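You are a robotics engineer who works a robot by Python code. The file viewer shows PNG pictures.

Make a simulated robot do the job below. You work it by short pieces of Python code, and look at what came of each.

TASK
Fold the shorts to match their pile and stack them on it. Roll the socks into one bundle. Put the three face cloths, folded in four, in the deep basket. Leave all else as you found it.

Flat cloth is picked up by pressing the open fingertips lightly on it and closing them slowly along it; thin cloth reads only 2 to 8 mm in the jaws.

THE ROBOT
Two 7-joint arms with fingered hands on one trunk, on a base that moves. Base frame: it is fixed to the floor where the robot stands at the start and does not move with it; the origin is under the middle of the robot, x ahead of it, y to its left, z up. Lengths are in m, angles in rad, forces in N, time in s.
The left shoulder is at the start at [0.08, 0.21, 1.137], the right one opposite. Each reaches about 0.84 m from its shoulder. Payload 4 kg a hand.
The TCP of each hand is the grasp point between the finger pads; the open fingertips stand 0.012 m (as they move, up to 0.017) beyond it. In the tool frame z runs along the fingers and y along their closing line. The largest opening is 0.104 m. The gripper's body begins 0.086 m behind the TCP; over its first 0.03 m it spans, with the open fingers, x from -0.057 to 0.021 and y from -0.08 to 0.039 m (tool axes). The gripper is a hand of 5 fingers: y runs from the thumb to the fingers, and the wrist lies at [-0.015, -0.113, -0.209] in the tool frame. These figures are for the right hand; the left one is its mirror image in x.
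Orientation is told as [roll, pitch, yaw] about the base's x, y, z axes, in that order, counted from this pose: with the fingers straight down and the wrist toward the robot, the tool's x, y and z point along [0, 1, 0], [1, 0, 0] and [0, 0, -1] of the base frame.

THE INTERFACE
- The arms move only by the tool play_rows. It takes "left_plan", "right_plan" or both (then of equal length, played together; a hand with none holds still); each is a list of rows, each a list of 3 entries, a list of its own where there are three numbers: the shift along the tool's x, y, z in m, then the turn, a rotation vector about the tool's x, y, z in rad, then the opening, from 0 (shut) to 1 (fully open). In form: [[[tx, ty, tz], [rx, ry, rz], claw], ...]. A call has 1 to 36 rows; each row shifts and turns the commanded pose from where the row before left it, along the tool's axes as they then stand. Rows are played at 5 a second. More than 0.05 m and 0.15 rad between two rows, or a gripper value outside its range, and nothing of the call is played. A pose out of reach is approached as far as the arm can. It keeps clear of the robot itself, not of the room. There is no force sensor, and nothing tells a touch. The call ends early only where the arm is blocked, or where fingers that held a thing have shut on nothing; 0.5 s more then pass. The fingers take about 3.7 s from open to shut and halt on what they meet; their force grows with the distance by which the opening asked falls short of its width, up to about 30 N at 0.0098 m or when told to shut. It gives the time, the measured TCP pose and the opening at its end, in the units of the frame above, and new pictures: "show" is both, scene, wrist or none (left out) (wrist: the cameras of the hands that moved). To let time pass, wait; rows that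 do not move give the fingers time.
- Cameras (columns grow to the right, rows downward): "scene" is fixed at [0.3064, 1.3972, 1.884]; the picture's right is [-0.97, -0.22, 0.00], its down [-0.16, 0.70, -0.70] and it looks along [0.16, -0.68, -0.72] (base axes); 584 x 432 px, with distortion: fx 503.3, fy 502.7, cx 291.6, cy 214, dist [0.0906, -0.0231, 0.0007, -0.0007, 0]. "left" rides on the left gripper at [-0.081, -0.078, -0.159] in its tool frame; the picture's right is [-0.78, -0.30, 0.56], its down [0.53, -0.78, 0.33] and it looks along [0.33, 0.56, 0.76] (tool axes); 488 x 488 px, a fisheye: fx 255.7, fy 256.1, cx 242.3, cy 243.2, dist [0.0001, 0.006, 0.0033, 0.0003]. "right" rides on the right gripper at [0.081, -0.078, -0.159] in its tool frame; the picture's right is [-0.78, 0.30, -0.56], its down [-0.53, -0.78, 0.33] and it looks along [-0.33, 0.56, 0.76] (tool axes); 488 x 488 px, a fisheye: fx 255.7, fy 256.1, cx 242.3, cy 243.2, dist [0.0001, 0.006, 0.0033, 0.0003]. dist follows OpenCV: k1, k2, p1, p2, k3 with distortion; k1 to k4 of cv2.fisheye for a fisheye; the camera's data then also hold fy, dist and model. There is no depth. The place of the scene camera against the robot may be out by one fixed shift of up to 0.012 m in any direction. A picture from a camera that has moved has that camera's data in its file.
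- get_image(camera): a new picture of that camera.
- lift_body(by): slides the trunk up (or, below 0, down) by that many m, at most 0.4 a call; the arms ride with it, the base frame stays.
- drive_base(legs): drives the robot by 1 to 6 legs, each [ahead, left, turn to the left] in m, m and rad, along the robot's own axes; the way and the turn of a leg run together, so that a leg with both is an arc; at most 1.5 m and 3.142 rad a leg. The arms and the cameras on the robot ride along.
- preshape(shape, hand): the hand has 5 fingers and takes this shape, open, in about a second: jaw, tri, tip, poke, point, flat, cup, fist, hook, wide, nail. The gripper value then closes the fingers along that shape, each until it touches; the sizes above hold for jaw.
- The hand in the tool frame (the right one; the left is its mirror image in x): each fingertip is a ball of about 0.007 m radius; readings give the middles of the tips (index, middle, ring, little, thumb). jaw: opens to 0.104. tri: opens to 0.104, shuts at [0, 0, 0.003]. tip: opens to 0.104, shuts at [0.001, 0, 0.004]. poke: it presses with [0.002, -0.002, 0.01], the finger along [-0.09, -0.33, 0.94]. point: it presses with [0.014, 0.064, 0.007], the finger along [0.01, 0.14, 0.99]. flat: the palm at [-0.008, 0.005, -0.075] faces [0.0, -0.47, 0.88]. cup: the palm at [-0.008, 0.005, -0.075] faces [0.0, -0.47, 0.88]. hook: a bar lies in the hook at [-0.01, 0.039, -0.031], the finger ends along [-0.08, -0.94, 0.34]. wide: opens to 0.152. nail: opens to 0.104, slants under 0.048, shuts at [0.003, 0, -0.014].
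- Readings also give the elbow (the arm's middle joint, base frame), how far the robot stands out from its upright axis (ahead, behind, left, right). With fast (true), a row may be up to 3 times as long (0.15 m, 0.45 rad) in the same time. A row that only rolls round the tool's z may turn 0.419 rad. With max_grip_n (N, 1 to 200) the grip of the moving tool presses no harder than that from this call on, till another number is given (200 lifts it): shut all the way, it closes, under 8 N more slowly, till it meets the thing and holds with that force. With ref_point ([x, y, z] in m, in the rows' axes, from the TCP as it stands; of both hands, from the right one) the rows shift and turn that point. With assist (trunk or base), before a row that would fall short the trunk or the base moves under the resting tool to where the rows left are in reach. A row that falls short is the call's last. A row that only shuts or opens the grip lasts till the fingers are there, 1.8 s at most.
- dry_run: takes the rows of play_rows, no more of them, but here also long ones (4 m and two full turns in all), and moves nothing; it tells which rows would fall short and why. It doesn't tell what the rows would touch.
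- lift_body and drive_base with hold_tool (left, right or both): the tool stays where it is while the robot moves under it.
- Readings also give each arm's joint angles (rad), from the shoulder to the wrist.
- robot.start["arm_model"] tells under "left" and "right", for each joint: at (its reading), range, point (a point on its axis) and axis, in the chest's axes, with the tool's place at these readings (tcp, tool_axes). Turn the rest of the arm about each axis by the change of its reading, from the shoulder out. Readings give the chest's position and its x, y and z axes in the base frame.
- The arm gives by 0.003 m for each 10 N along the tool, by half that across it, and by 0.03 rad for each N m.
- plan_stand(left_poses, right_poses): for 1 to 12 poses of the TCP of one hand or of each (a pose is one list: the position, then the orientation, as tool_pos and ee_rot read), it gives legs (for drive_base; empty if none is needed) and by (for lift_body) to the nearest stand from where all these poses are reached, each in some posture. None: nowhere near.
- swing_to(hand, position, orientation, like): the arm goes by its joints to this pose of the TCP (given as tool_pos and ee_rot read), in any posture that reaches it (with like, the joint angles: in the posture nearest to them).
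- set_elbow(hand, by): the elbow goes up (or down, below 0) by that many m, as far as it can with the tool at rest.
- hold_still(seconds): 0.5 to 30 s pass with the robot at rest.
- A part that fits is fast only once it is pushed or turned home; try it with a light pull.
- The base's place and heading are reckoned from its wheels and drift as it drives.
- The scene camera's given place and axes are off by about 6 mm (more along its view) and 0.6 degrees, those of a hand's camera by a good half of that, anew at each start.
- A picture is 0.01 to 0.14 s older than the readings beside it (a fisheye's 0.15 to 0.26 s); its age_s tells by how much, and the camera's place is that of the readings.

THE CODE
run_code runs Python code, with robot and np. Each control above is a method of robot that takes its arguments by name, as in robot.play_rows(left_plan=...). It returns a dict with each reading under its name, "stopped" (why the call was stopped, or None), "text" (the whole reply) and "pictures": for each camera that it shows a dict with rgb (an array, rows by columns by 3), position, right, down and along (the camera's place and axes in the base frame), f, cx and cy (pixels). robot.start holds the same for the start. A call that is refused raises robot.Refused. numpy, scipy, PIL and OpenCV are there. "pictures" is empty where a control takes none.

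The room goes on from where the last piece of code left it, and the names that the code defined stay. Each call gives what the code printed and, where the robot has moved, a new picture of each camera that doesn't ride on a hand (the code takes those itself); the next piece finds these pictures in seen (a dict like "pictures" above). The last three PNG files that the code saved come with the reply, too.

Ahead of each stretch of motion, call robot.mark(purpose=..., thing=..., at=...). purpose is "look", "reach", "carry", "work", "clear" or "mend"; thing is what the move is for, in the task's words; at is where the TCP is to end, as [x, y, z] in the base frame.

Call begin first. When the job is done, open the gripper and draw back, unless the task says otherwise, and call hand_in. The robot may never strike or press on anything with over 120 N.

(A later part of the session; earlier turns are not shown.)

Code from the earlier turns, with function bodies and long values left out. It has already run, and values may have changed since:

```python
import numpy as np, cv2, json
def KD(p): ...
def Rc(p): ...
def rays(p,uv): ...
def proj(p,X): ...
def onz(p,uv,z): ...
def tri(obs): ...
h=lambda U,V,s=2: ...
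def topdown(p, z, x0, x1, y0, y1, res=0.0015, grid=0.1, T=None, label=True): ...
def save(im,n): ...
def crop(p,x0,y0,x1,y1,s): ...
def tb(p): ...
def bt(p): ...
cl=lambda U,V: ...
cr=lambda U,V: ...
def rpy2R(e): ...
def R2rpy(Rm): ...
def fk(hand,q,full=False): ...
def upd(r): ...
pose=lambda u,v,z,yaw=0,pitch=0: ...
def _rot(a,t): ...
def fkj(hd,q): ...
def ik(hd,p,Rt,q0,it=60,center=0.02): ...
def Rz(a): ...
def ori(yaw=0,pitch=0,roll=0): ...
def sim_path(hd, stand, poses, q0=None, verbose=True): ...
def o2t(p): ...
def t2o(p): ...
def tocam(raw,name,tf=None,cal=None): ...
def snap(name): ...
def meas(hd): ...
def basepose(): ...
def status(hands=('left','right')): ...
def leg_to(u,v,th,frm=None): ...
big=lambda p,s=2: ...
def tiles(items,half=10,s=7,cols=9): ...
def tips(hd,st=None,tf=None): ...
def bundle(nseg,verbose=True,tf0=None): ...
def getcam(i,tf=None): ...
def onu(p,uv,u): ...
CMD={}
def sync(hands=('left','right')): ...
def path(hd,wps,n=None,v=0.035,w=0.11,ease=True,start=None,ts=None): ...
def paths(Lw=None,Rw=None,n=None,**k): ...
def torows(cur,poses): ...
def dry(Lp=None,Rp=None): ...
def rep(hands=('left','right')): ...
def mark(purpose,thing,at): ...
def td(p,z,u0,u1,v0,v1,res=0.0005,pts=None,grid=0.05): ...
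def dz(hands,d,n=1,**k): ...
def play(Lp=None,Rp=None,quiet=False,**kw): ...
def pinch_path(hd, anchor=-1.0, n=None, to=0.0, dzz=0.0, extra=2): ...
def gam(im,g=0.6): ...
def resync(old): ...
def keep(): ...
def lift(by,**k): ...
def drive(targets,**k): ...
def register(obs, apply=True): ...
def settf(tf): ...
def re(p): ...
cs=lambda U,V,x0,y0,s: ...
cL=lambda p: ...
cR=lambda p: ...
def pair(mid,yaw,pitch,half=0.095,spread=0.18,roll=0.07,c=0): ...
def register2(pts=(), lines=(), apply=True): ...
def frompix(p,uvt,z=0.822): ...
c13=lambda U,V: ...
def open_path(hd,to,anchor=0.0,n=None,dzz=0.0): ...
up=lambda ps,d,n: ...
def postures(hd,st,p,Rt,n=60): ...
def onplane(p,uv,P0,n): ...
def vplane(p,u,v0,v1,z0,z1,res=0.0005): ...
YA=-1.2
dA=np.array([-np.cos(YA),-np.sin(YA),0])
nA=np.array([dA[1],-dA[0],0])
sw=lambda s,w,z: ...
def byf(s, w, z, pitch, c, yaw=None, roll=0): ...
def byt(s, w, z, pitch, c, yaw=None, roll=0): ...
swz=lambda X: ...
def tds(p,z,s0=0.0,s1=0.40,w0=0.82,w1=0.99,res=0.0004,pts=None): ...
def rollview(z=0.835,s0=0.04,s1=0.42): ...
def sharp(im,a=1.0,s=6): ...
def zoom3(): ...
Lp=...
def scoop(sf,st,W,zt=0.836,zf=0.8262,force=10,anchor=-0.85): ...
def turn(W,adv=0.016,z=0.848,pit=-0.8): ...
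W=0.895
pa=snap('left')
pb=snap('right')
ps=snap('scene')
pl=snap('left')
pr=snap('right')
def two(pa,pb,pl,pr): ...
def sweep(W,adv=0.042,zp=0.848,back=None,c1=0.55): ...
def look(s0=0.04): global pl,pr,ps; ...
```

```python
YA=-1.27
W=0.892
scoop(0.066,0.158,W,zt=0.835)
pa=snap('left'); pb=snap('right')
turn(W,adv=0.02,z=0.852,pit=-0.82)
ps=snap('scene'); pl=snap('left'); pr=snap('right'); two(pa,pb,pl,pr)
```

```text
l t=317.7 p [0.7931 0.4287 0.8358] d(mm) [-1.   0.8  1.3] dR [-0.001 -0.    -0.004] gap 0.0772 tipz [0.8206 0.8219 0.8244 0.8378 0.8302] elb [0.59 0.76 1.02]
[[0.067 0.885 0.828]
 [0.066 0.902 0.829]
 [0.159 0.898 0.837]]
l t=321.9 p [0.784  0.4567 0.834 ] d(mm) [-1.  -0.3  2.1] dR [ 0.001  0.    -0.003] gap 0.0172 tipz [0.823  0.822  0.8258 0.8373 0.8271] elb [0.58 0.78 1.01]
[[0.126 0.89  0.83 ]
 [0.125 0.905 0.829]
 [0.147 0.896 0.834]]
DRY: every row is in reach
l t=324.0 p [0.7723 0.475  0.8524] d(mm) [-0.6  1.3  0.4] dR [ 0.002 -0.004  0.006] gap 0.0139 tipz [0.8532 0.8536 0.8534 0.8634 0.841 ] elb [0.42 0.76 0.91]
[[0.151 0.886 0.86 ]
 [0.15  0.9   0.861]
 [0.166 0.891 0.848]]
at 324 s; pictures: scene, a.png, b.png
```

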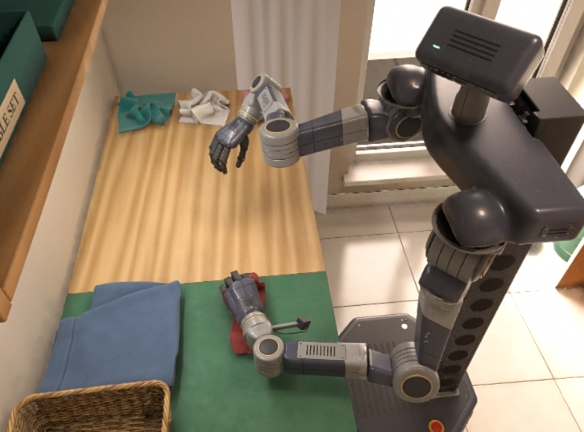

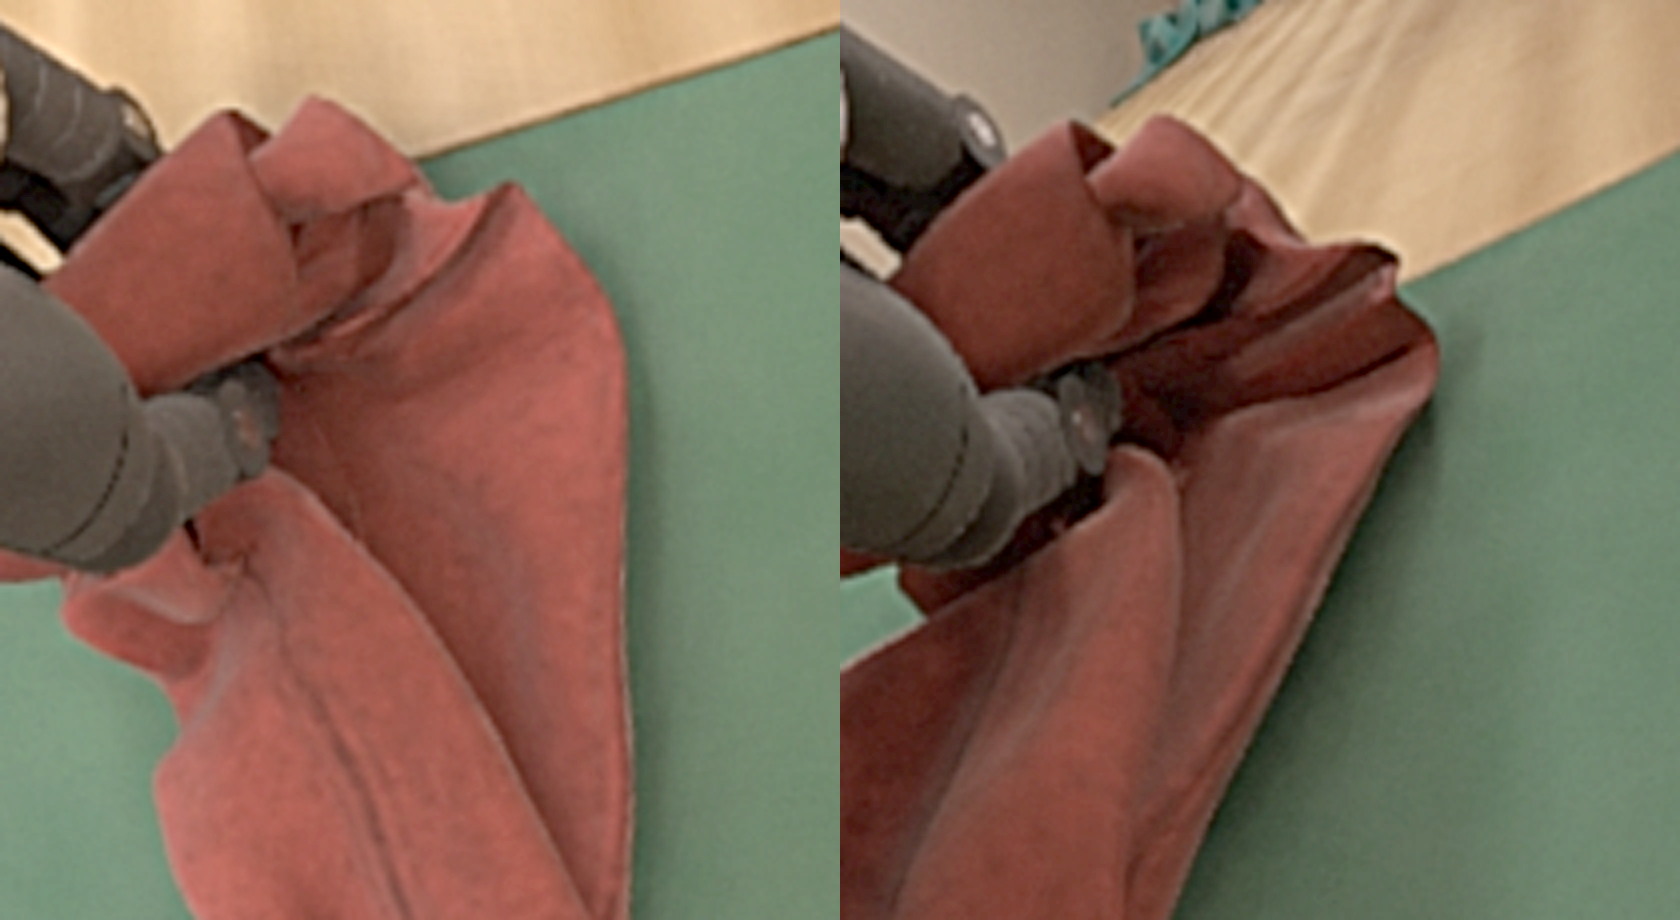

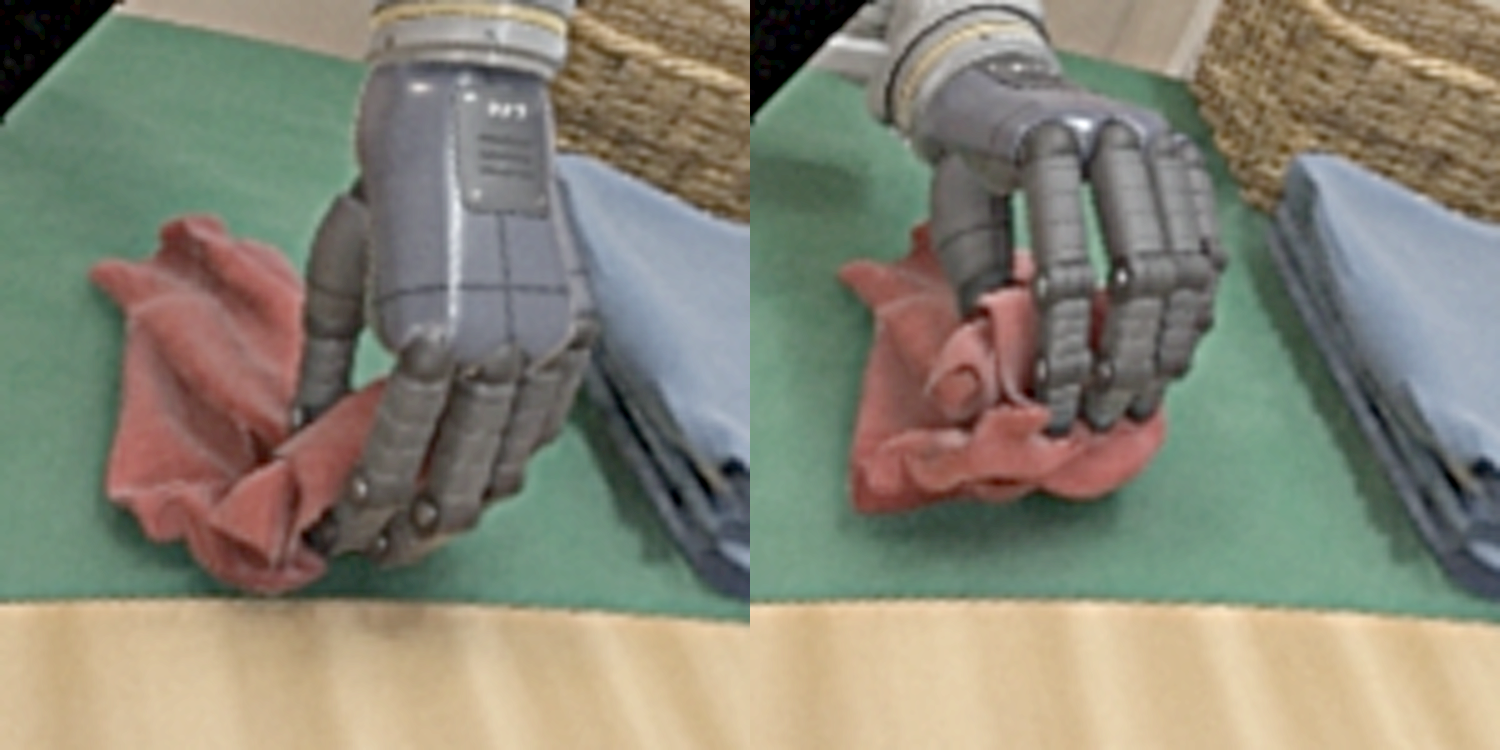

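```python
sweep(W+0.004,adv=0.052,zp=0.856,back=0.135,c1=0.75); look(0.06)
```

```text
DRY: every row is in reach
l t=328.7 p [0.7723 0.4929 0.912 ] d(mm) [-1.   0.8  0.7] dR [-0.002 -0.001 -0.001] gap 0.0775 tipz [0.89   0.8902 0.8931 0.9073 0.9138] elb [0.6  0.79 1.06]
at 329 s; pictures: scene, a.png, b.png
```

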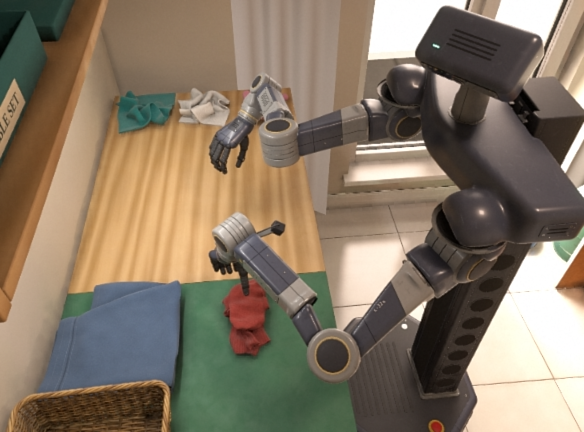

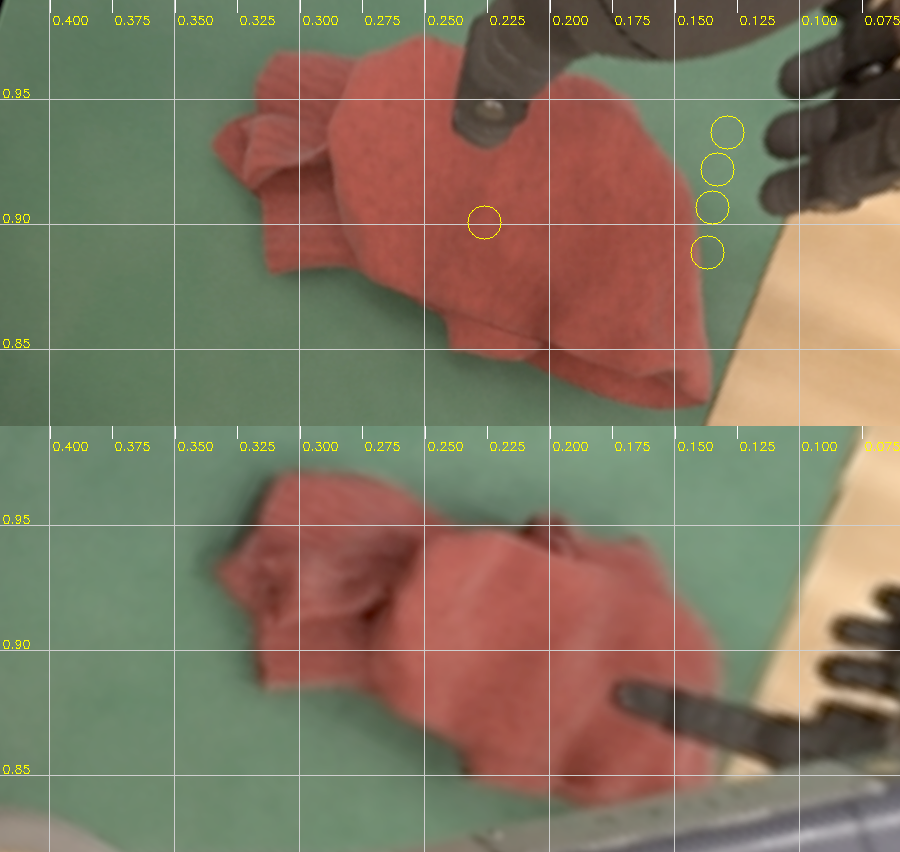

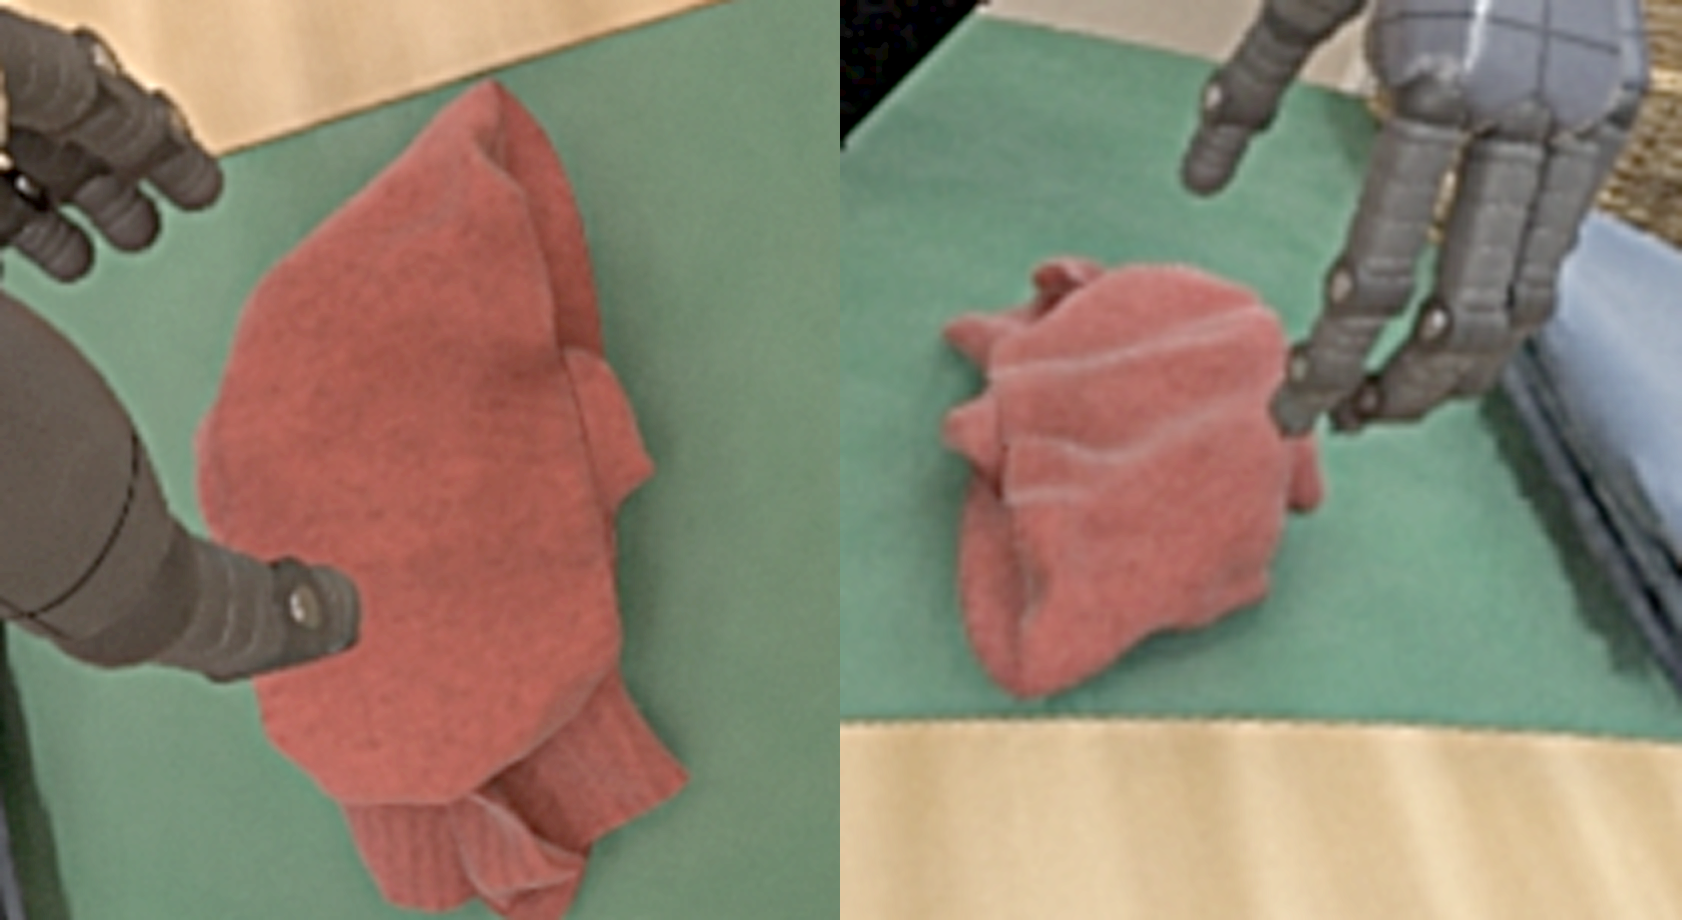

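```python
X,e=tri([(pl,(353.75,307.5)),(pr,(42.5,96.7))]); print(swz(X),e)
X,e=tri([(pl,(314,210.5)),(pr,(56.5,141))]); print(swz(X),e)
ps=snap('scene'); pl=snap('left'); pr=snap('right')
save(sharp(gam(crop(pr,32,55,117,150,11),0.6),1.0,14),'a.png'); save(sharp(gam(crop(ps,212,270,282,365,11),0.6),1.0,14),'b.png')
# silhouette carving of the heap's height
def redmask(p):
    im=p['rgb'].astype(float); return (im[...,0]>1.45*im[...,1])&(im[...,0]>1.35*im[...,2])&(im[...,1]<1.25*im[...,2])
ss,ww,zz=np.meshgrid(np.arange(0.12,0.35,0.005),np.arange(0.82,0.99,0.005),np.arange(0.822,0.90,0.003),indexing='ij')
X=(ss[...,None]*dA+ww[...,None]*nA+zz[...,None]*np.array([0,0,1])).reshape(-1,3); ok=np.ones(len(X),bool)
for p in (ps,pl,pr):
    im=p['rgb'].astype(float); dark=(im.max(-1)<95)&(np.abs(im[...,0]-im[...,1])<22)&(im[...,1]<=im[...,0]+3); m=redmask(p)|dark
    uv=np.array(proj(p,X)).round().astype(int); ok&=m[uv[:,1].clip(0,m.shape[0]-1),uv[:,0].clip(0,m.shape[1]-1)]
Hh=np.where(ok.reshape(ss.shape),zz,0.82).max(-1)
np.set_printoptions(linewidth=220); print('s',np.round(ss[::3,0,0],3)); 
for j in range(0,ss.shape[1],3): print('%.3f'%ww[0,j,0],np.round((Hh[::3,j]-0.82)*1000).astype(int))
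```

```text
[0.24  0.851 0.832] [0.0008, 0.0008]
[0.134 0.83  0.821] [0.0012, 0.0012]
s [0.12  0.135 0.15  0.165 0.18  0.195 0.21  0.225 0.24  0.255 0.27  0.285 0.3   0.315 0.33  0.345]
0.820 [0 0 0 0 0 0 0 0 0 0 0 0 0 0 0 0]
0.835 [ 0  0 53 17  0 35  0  0  0  0  0  0  0  0  0  0]
0.850 [ 0  5 29 80 32 74 29 47  0  0  0  0  0  0  0  0]
0.865 [ 0  0 32 56 65 65  0 35  0  0  0  0  0  0  0  0]
0.880 [ 0  0 47 80 80 29 77 62 62 41 23  0  0  0  0  0]
0.895 [ 0  0 35 56 80 80 68 68 53 53 47 35 11  5  0  0]
0.910 [ 0 80 29 53 74 74 71 62 59 53 41 23 17  0  0  0]
0.925 [ 0  0  0 35 62 59 62 59 56 50 44 35 29 17  0  0]
0.940 [ 0  0  0  0 29 71 50 53 53 47 44 35 29 17 14  0]
0.955 [ 0  0  0  0  0 17 80 38 41 41 35 32 26 17  0  0]
0.970 [ 0  0  0  0  0  0  0  0  0  0  0  8 11  0  0  0]
0.985 [0 0 0 0 0 0 0 0 0 0 0 0 0 0 0 0]
at 329 s; pictures: a.png, b.png
```

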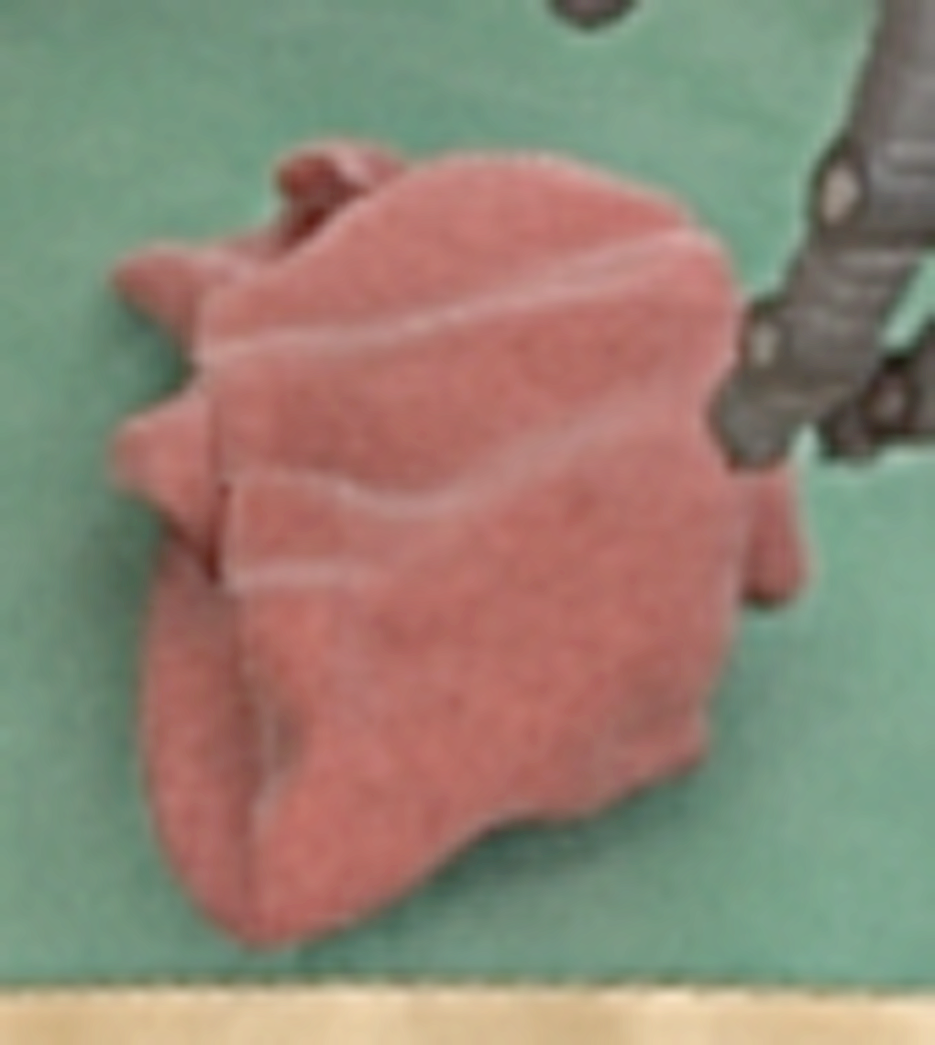

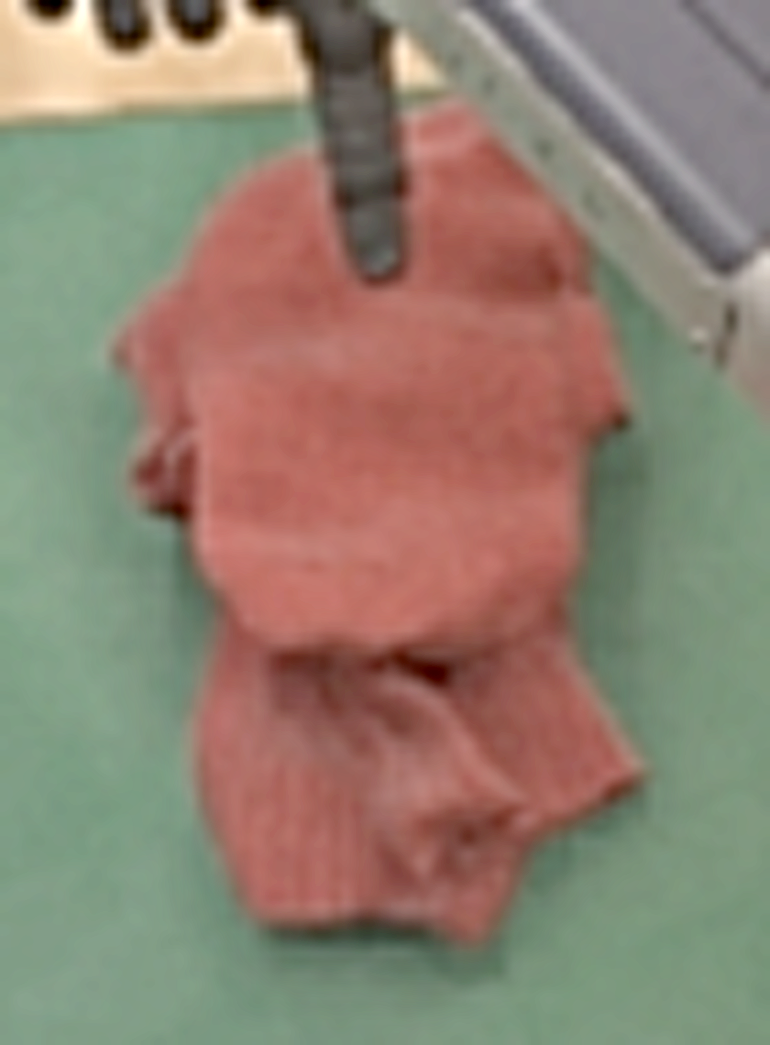

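```python
YA=-1.2; W=0.898
mark('mend','socks',sw(0.0,W,0.84))
Lp=path('left',[byt(0.285,W,0.895,-0.1,0.48),byt(0.296,W,0.868,-0.25,0.42),byt(0.293,W,0.846,-0.25,0.42)],n=9)
if dry(Lp,None): play(Lp,None)
print(swz(tips('left'))[[0,1,4]])
Lp=path('left',[byt(0.266,W,0.847,-0.25,0.0)],n=10,ease=False); Lp+=[Lp[-1]]*2; play(Lp,None,max_grip_n=10)
Lp=path('left',[(sw(0.235,W,0.905),ori(YA,-0.15,0),0)],n=5); play(Lp,None)
ps=snap('scene'); pl=snap('left'); pr=snap('right')
save(sharp(gam(crop(pl,170,150,400,420,4),0.6),0.8,8),'a.png'); save(sharp(gam(crop(pr,15,15,150,160,7),0.6),0.8,10),'b.png'); save(sharp(gam(crop(ps,190,240,290,380,7),0.6),0.8,10),'c.png')
```

```text
DRY: every row is in reach
l t=330.9 p [0.7402 0.5734 0.8563] d(mm) [-0.8  1.2  0. ] dR [ 0.001 -0.003 -0.004] gap 0.0436 tipz [0.8526 0.8526 0.8561 0.8689 0.8387] elb [0.43 0.84 0.95]
[[0.237 0.892 0.86 ]
 [0.237 0.908 0.86 ]
 [0.295 0.898 0.846]]
l t=334.4 p [0.7429 0.5652 0.8528] d(mm) [-1.3  1.2  0.1] dR [ 0.003 -0.002 -0.002] gap 0.0092 tipz [0.846  0.8451 0.8472 0.8597 0.8447] elb [0.43 0.83 0.94]
l t=335.9 p [0.7507 0.5445 0.9052] d(mm) [-1.1  0.1  0.2] dR [-0.004 -0.005 -0.004] gap 0.0092 tipz [0.8971 0.8966 0.8987 0.9124 0.8974] elb [0.48 0.85 0.98]
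at 336 s; pictures: scene, a.png, b.png, c.png
```

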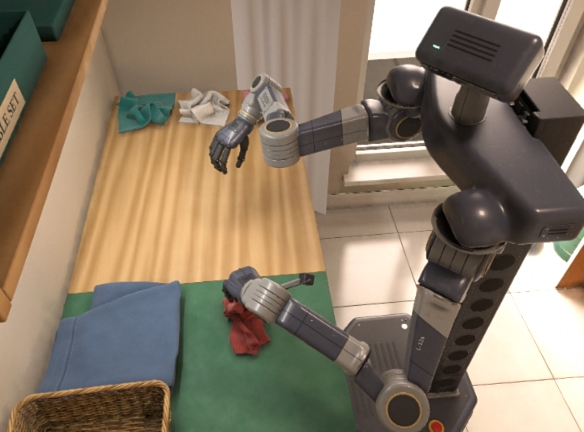

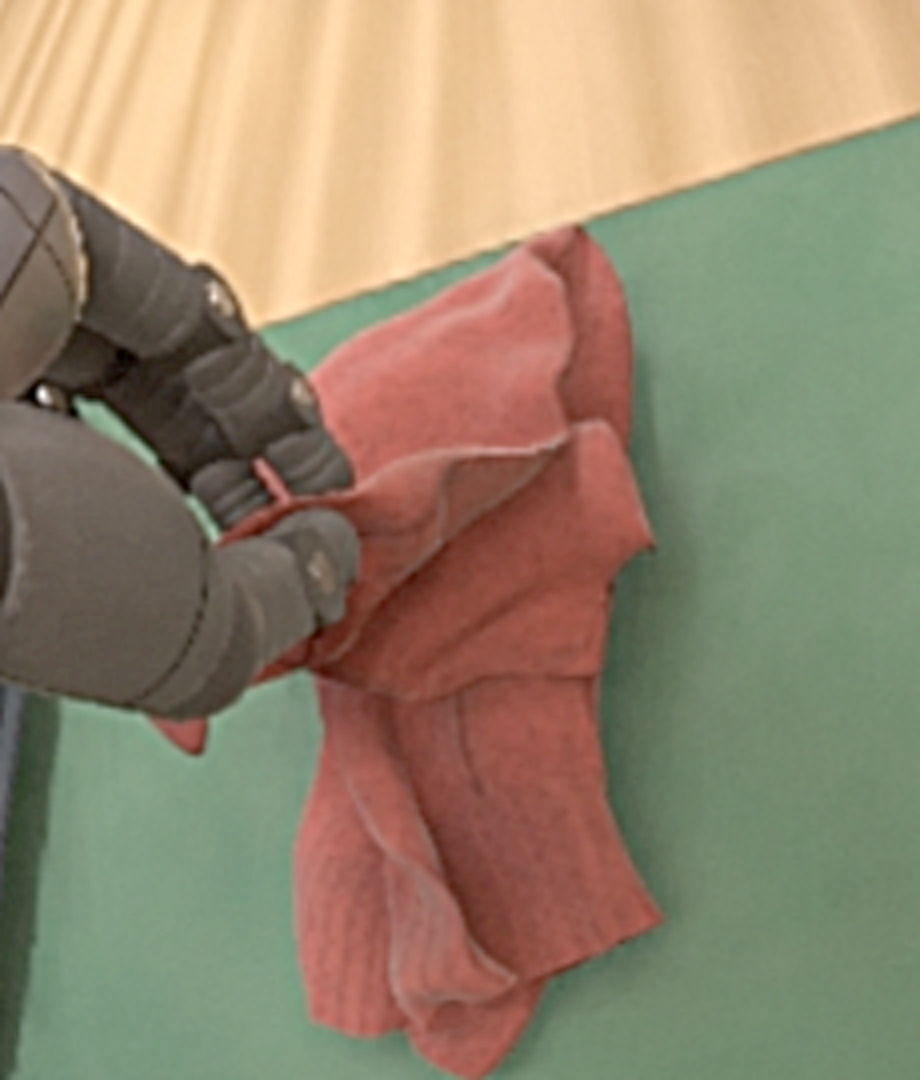

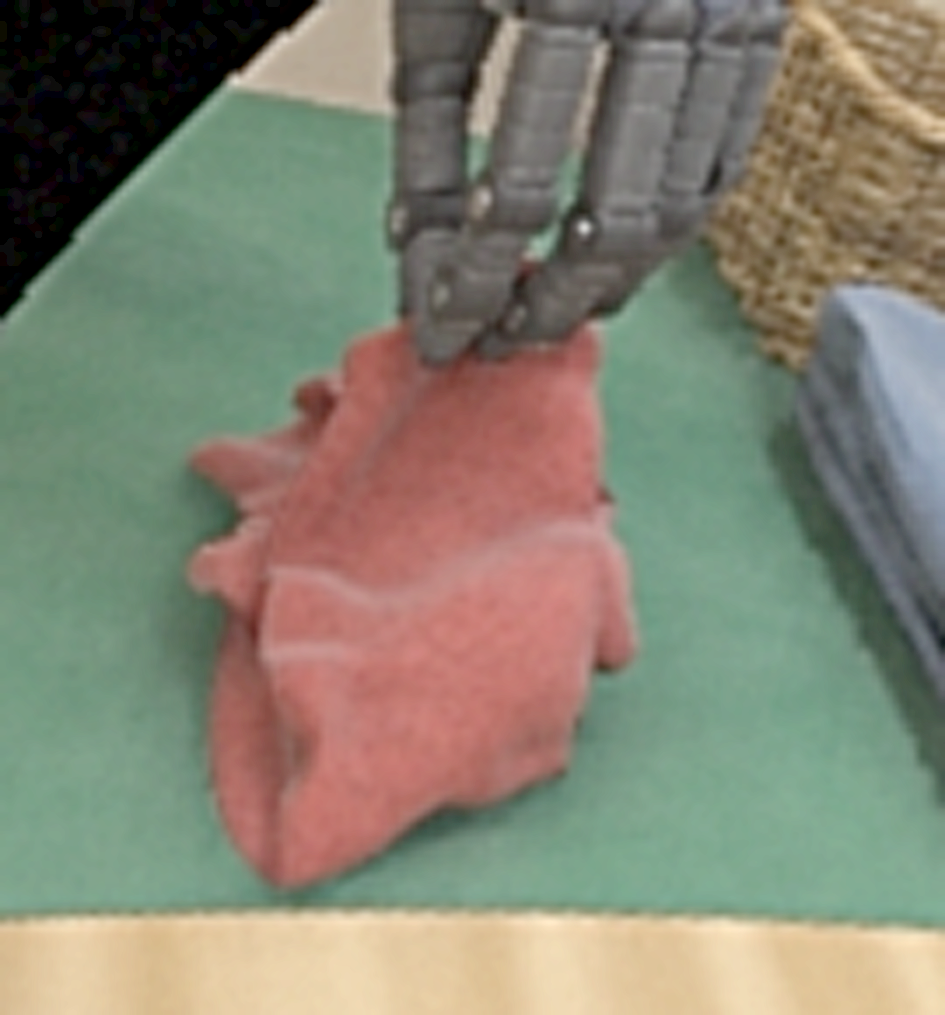

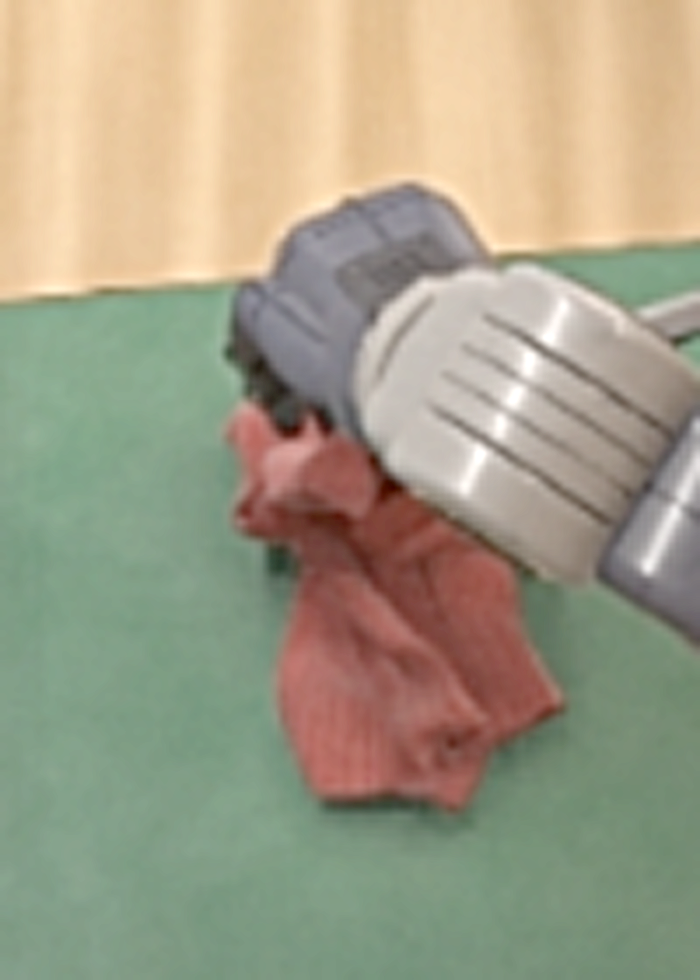

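```python
Lp=path('left',[(sw(0.16,W,0.955),ori(YA,-0.05,0),0),(sw(0.06,W+0.003,0.925),ori(YA,0.15,0),0),(sw(0.0,W+0.005,0.865),ori(YA,0.3,0),0),(sw(-0.018,W+0.005,0.839),ori(YA,0.35,0),0)],n=13)
if dry(Lp,None): play(Lp,None)
pa=snap('left'); pb=snap('right')
save(gam(big(pa,2),0.7),'a.png'); save(gam(crop(pb,15,15,215,215,5),0.7),'b.png'); save(sharp(gam(crop(snap('scene'),180,220,300,380,6),0.6),0.8,10),'c.png')
```

```text
DRY: every row is in reach
l t=339.6 p [0.8476 0.3112 0.8388] d(mm) [-0.5  0.7 -0.2] dR [-0.003 -0.001  0.001] gap 0.0066 tipz [0.8253 0.8265 0.8285 0.8397 0.8327] elb [0.62 0.55 1.11]
at 340 s; pictures: scene, a.png, b.png, c.png
```

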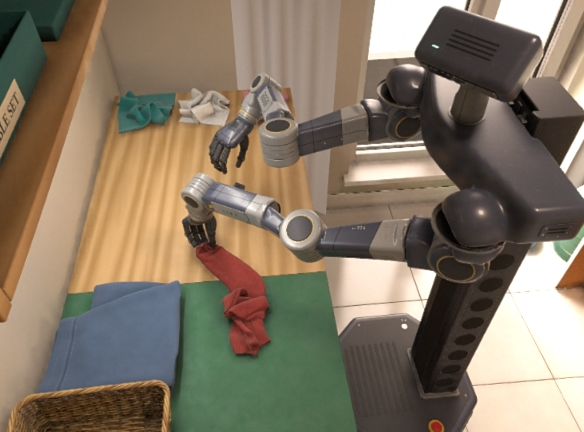

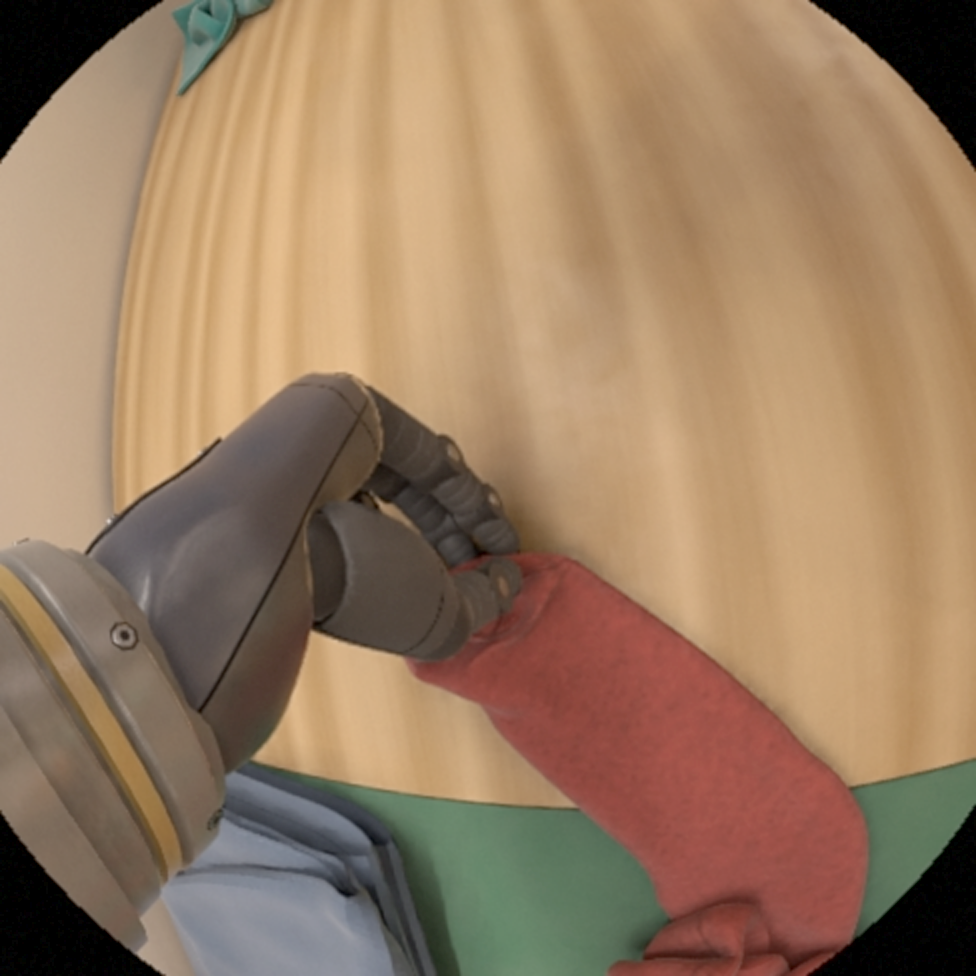

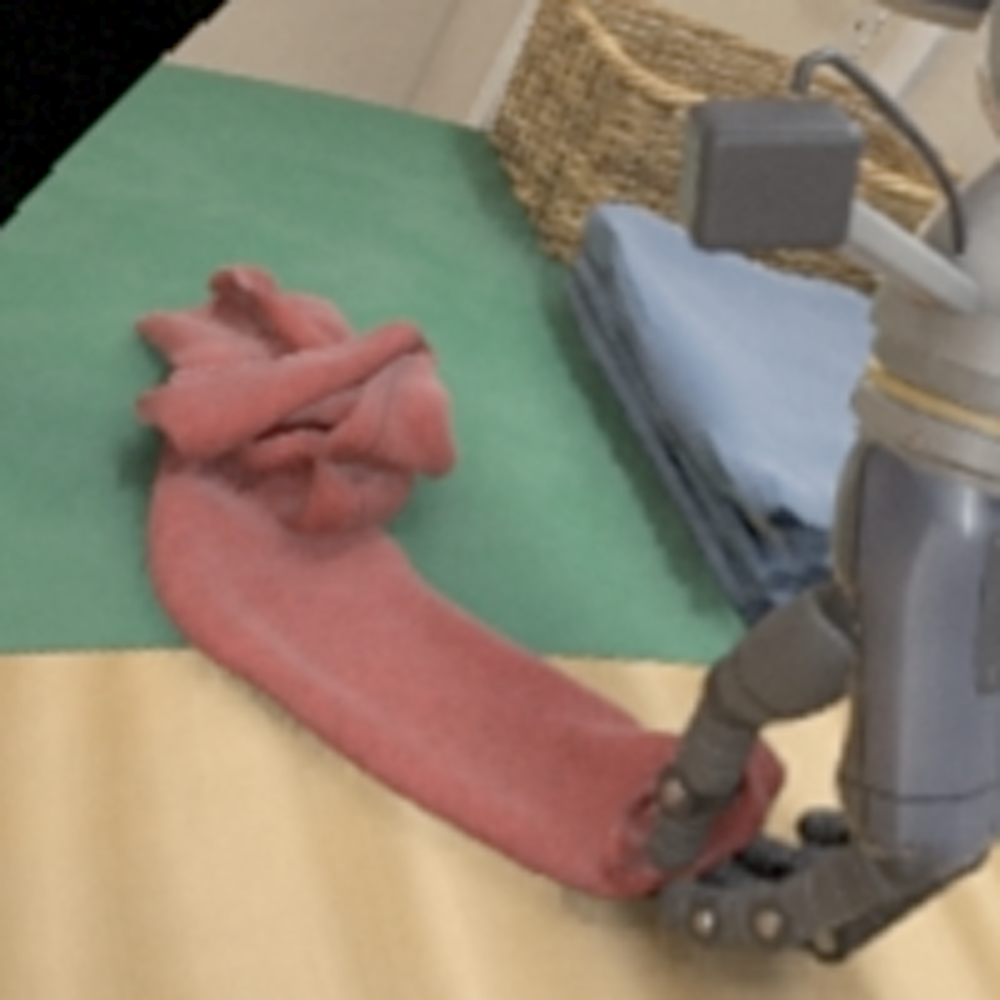

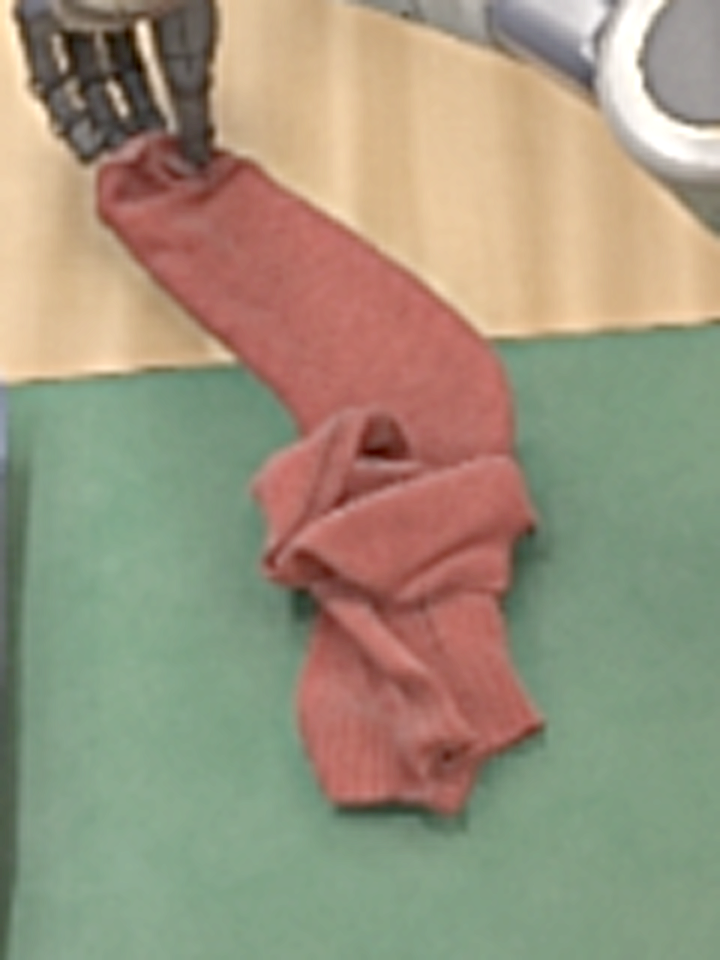

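```python
pB=ps; 
Lp=path('left',[byt(-0.008,W+0.005,0.838,0.2,0.3),byt(-0.006,W+0.005,0.88,0.1,0.36)],n=9,ts=[0.65,1],ease=False); play(Lp,None,quiet=True)
Lp,Rp=paths([((0.80,0.50,0.95),ori(-1.3,0,0),0.36),((0.765,0.735,0.93),ori(-1.4,-0.05,0),0.36)],
            [((0.76,0.26,0.96),ori(1.0,-0.1,0),0.36),((0.722,0.475,0.925),ori(1.65,-0.03,0),0.36)],n=17)
print([round(float(np.linalg.norm(a[0]-b[0])),2) for a,b in zip(Lp,Rp)])
if dry(Lp,Rp): play(Lp,Rp)
ps=snap('scene'); pl=snap('left'); pr=snap('right')
save(sharp(gam(crop(pl,150,100,400,400,4),0.6),0.8,8),'a.png'); save(sharp(gam(crop(pr,50,60,330,400,3),0.6),0.8,8),'b.png'); save(big(ps,2),'c.png'); status()
```

```text
[0.2, 0.2, 0.2, 0.2, 0.2, 0.2, 0.21, 0.21, 0.22, 0.22, 0.23, 0.24, 0.24, 0.25, 0.26, 0.26, 0.26]
DRY: every row is in reach
l t=346.9 p [0.7639 0.7346 0.9294] d(mm) [-1.1 -0.4 -0.6] dR [-0.001 -0.     0.002] gap 0.037 tipz [0.92   0.9195 0.9225 0.9362 0.9184] elb [0.47 0.9  1.03]
r t=346.9 p [0.7219 0.4748 0.9247] d(mm) [-0.1 -0.2 -0.3] dR [0.003 0.002 0.001] gap 0.0376 tipz [0.9142 0.9144 0.9181 0.9305 0.9142] elb [0.5  0.51 1.2 ]
t 346.9 stopped None base [0.276  0.4594 0.0032 1.1856]
  left [0.7639 0.7346 0.9294] rpy [ 0.    -0.051 -1.398] gap 0.037 elbow [0.47 0.9  1.03] q [ 1.02  1.06 -1.06  1.34  1.6  -1.65 -1.18]
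  right [0.7219 0.4748 0.9247] rpy [ 0.002 -0.033  1.651] gap 0.0376 elbow [0.5  0.51 1.2 ] q [-1.01  1.62  1.82  1.52 -1.07 -1.72 -2.18]
at 347 s; pictures: scene, a.png, b.png, c.png
```

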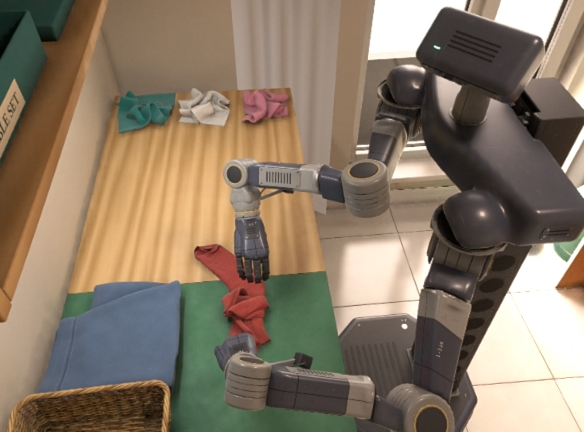

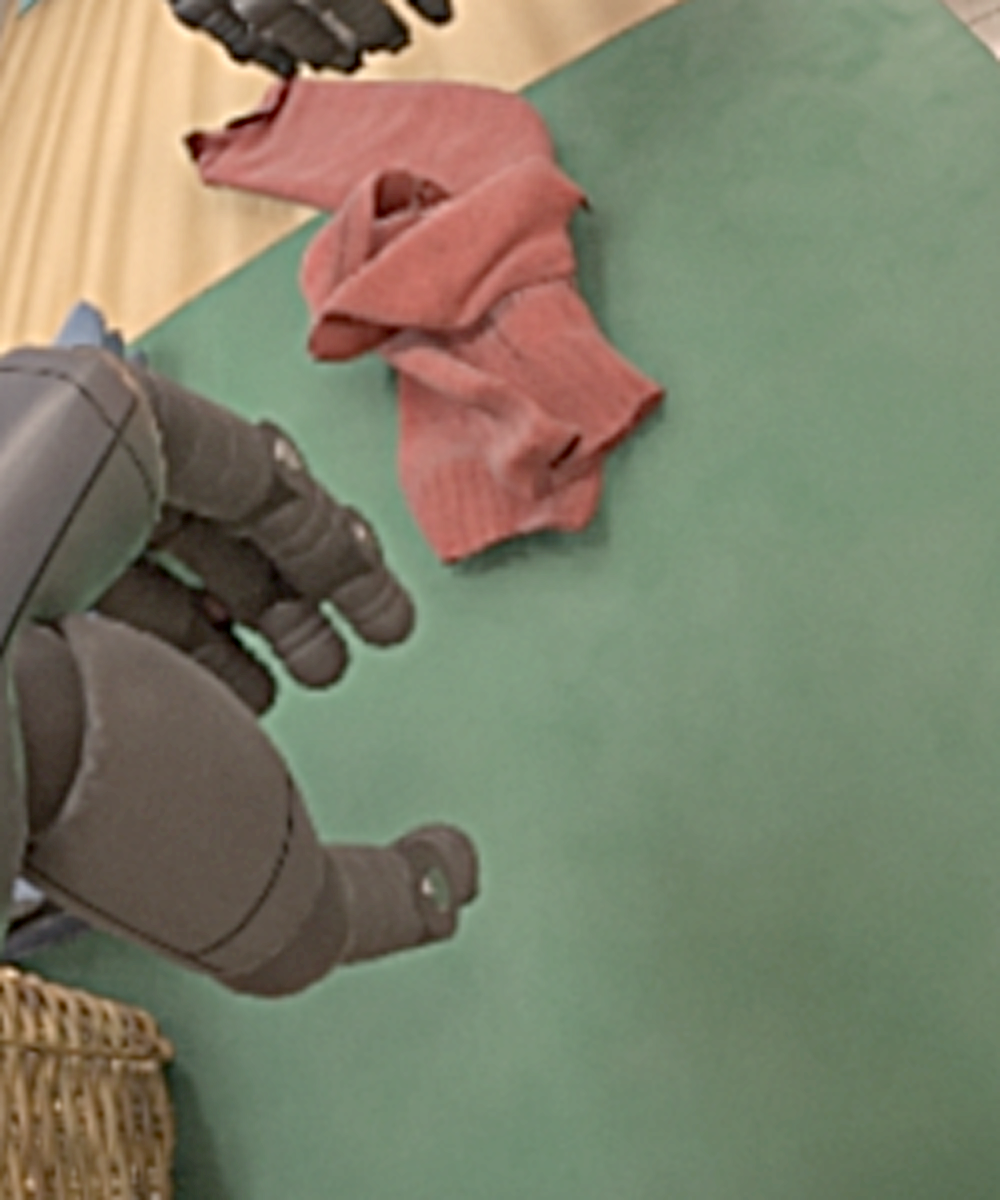

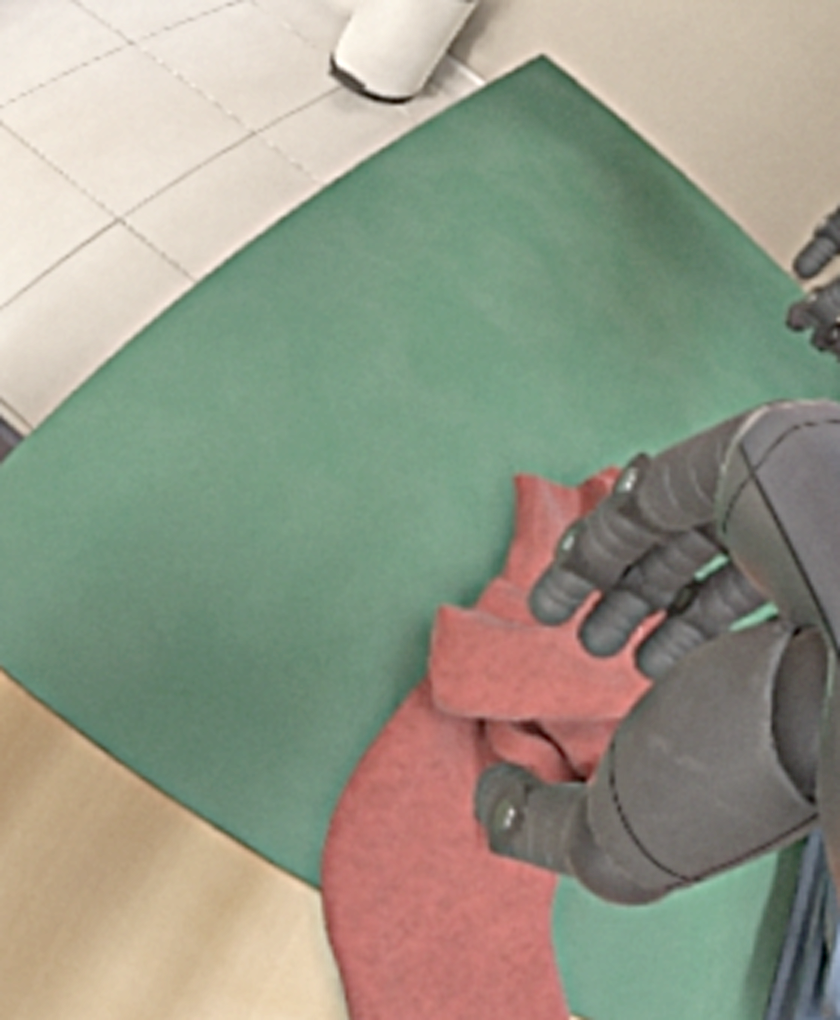

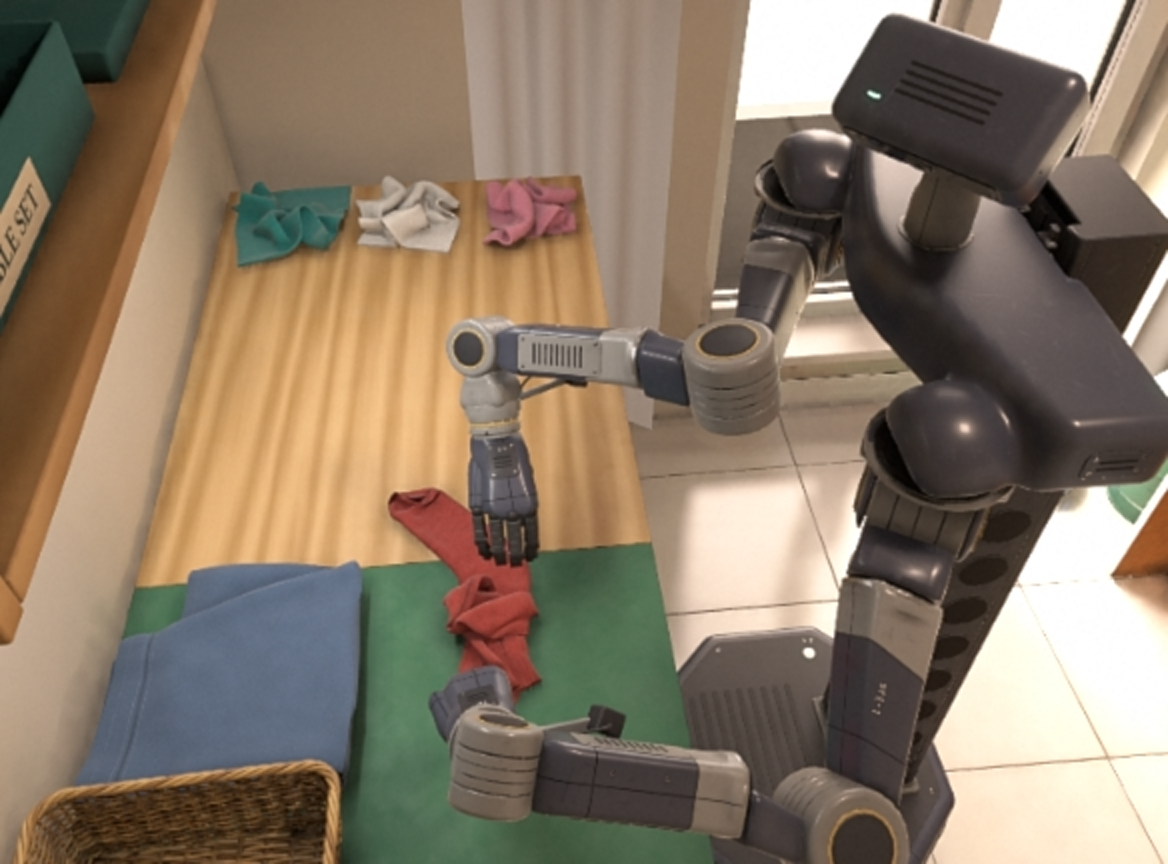

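```python
print('tip',tri([(pl,cs(587,207,150,100,4)),(pr,cs(440,605,50,60,3))]))
print('tip2',tri([(pl,cs(573,277,150,100,4)),(pr,cs(498,578,50,60,3))]))
print('rear',tri([(pl,cs(545,160,150,100,4)),(pr,cs(437,705,50,60,3))]))
print('cuffA outer',tri([(pl,cs(663,395,150,100,4)),(pr,cs(518,475,50,60,3))]))
print('cuffA raised',tri([(pl,cs(578,440,150,100,4)),(pr,cs(615,468,50,60,3))]))
save(gam(np.hstack([td(pr,0.834,0.66,0.82,0.44,0.68,0.0003),td(pl,0.834,0.66,0.82,0.44,0.68,0.0003)]),0.65),'a.png')
```

```text
tip (array([0.7074, 0.5274, 0.8341]), [0.0009, 0.0009])
tip2 (array([0.7225, 0.5539, 0.8324]), [0.0005, 0.0005])
rear (array([0.7191, 0.4923, 0.8362]), [0.0035, 0.0035])
cuffA outer (array([0.7103, 0.6103, 0.8234]), [0.0002, 0.0002])
cuffA raised (array([0.7384, 0.6286, 0.847 ]), [0.0029, 0.0029])
at 347 s; pictures: a.png
```

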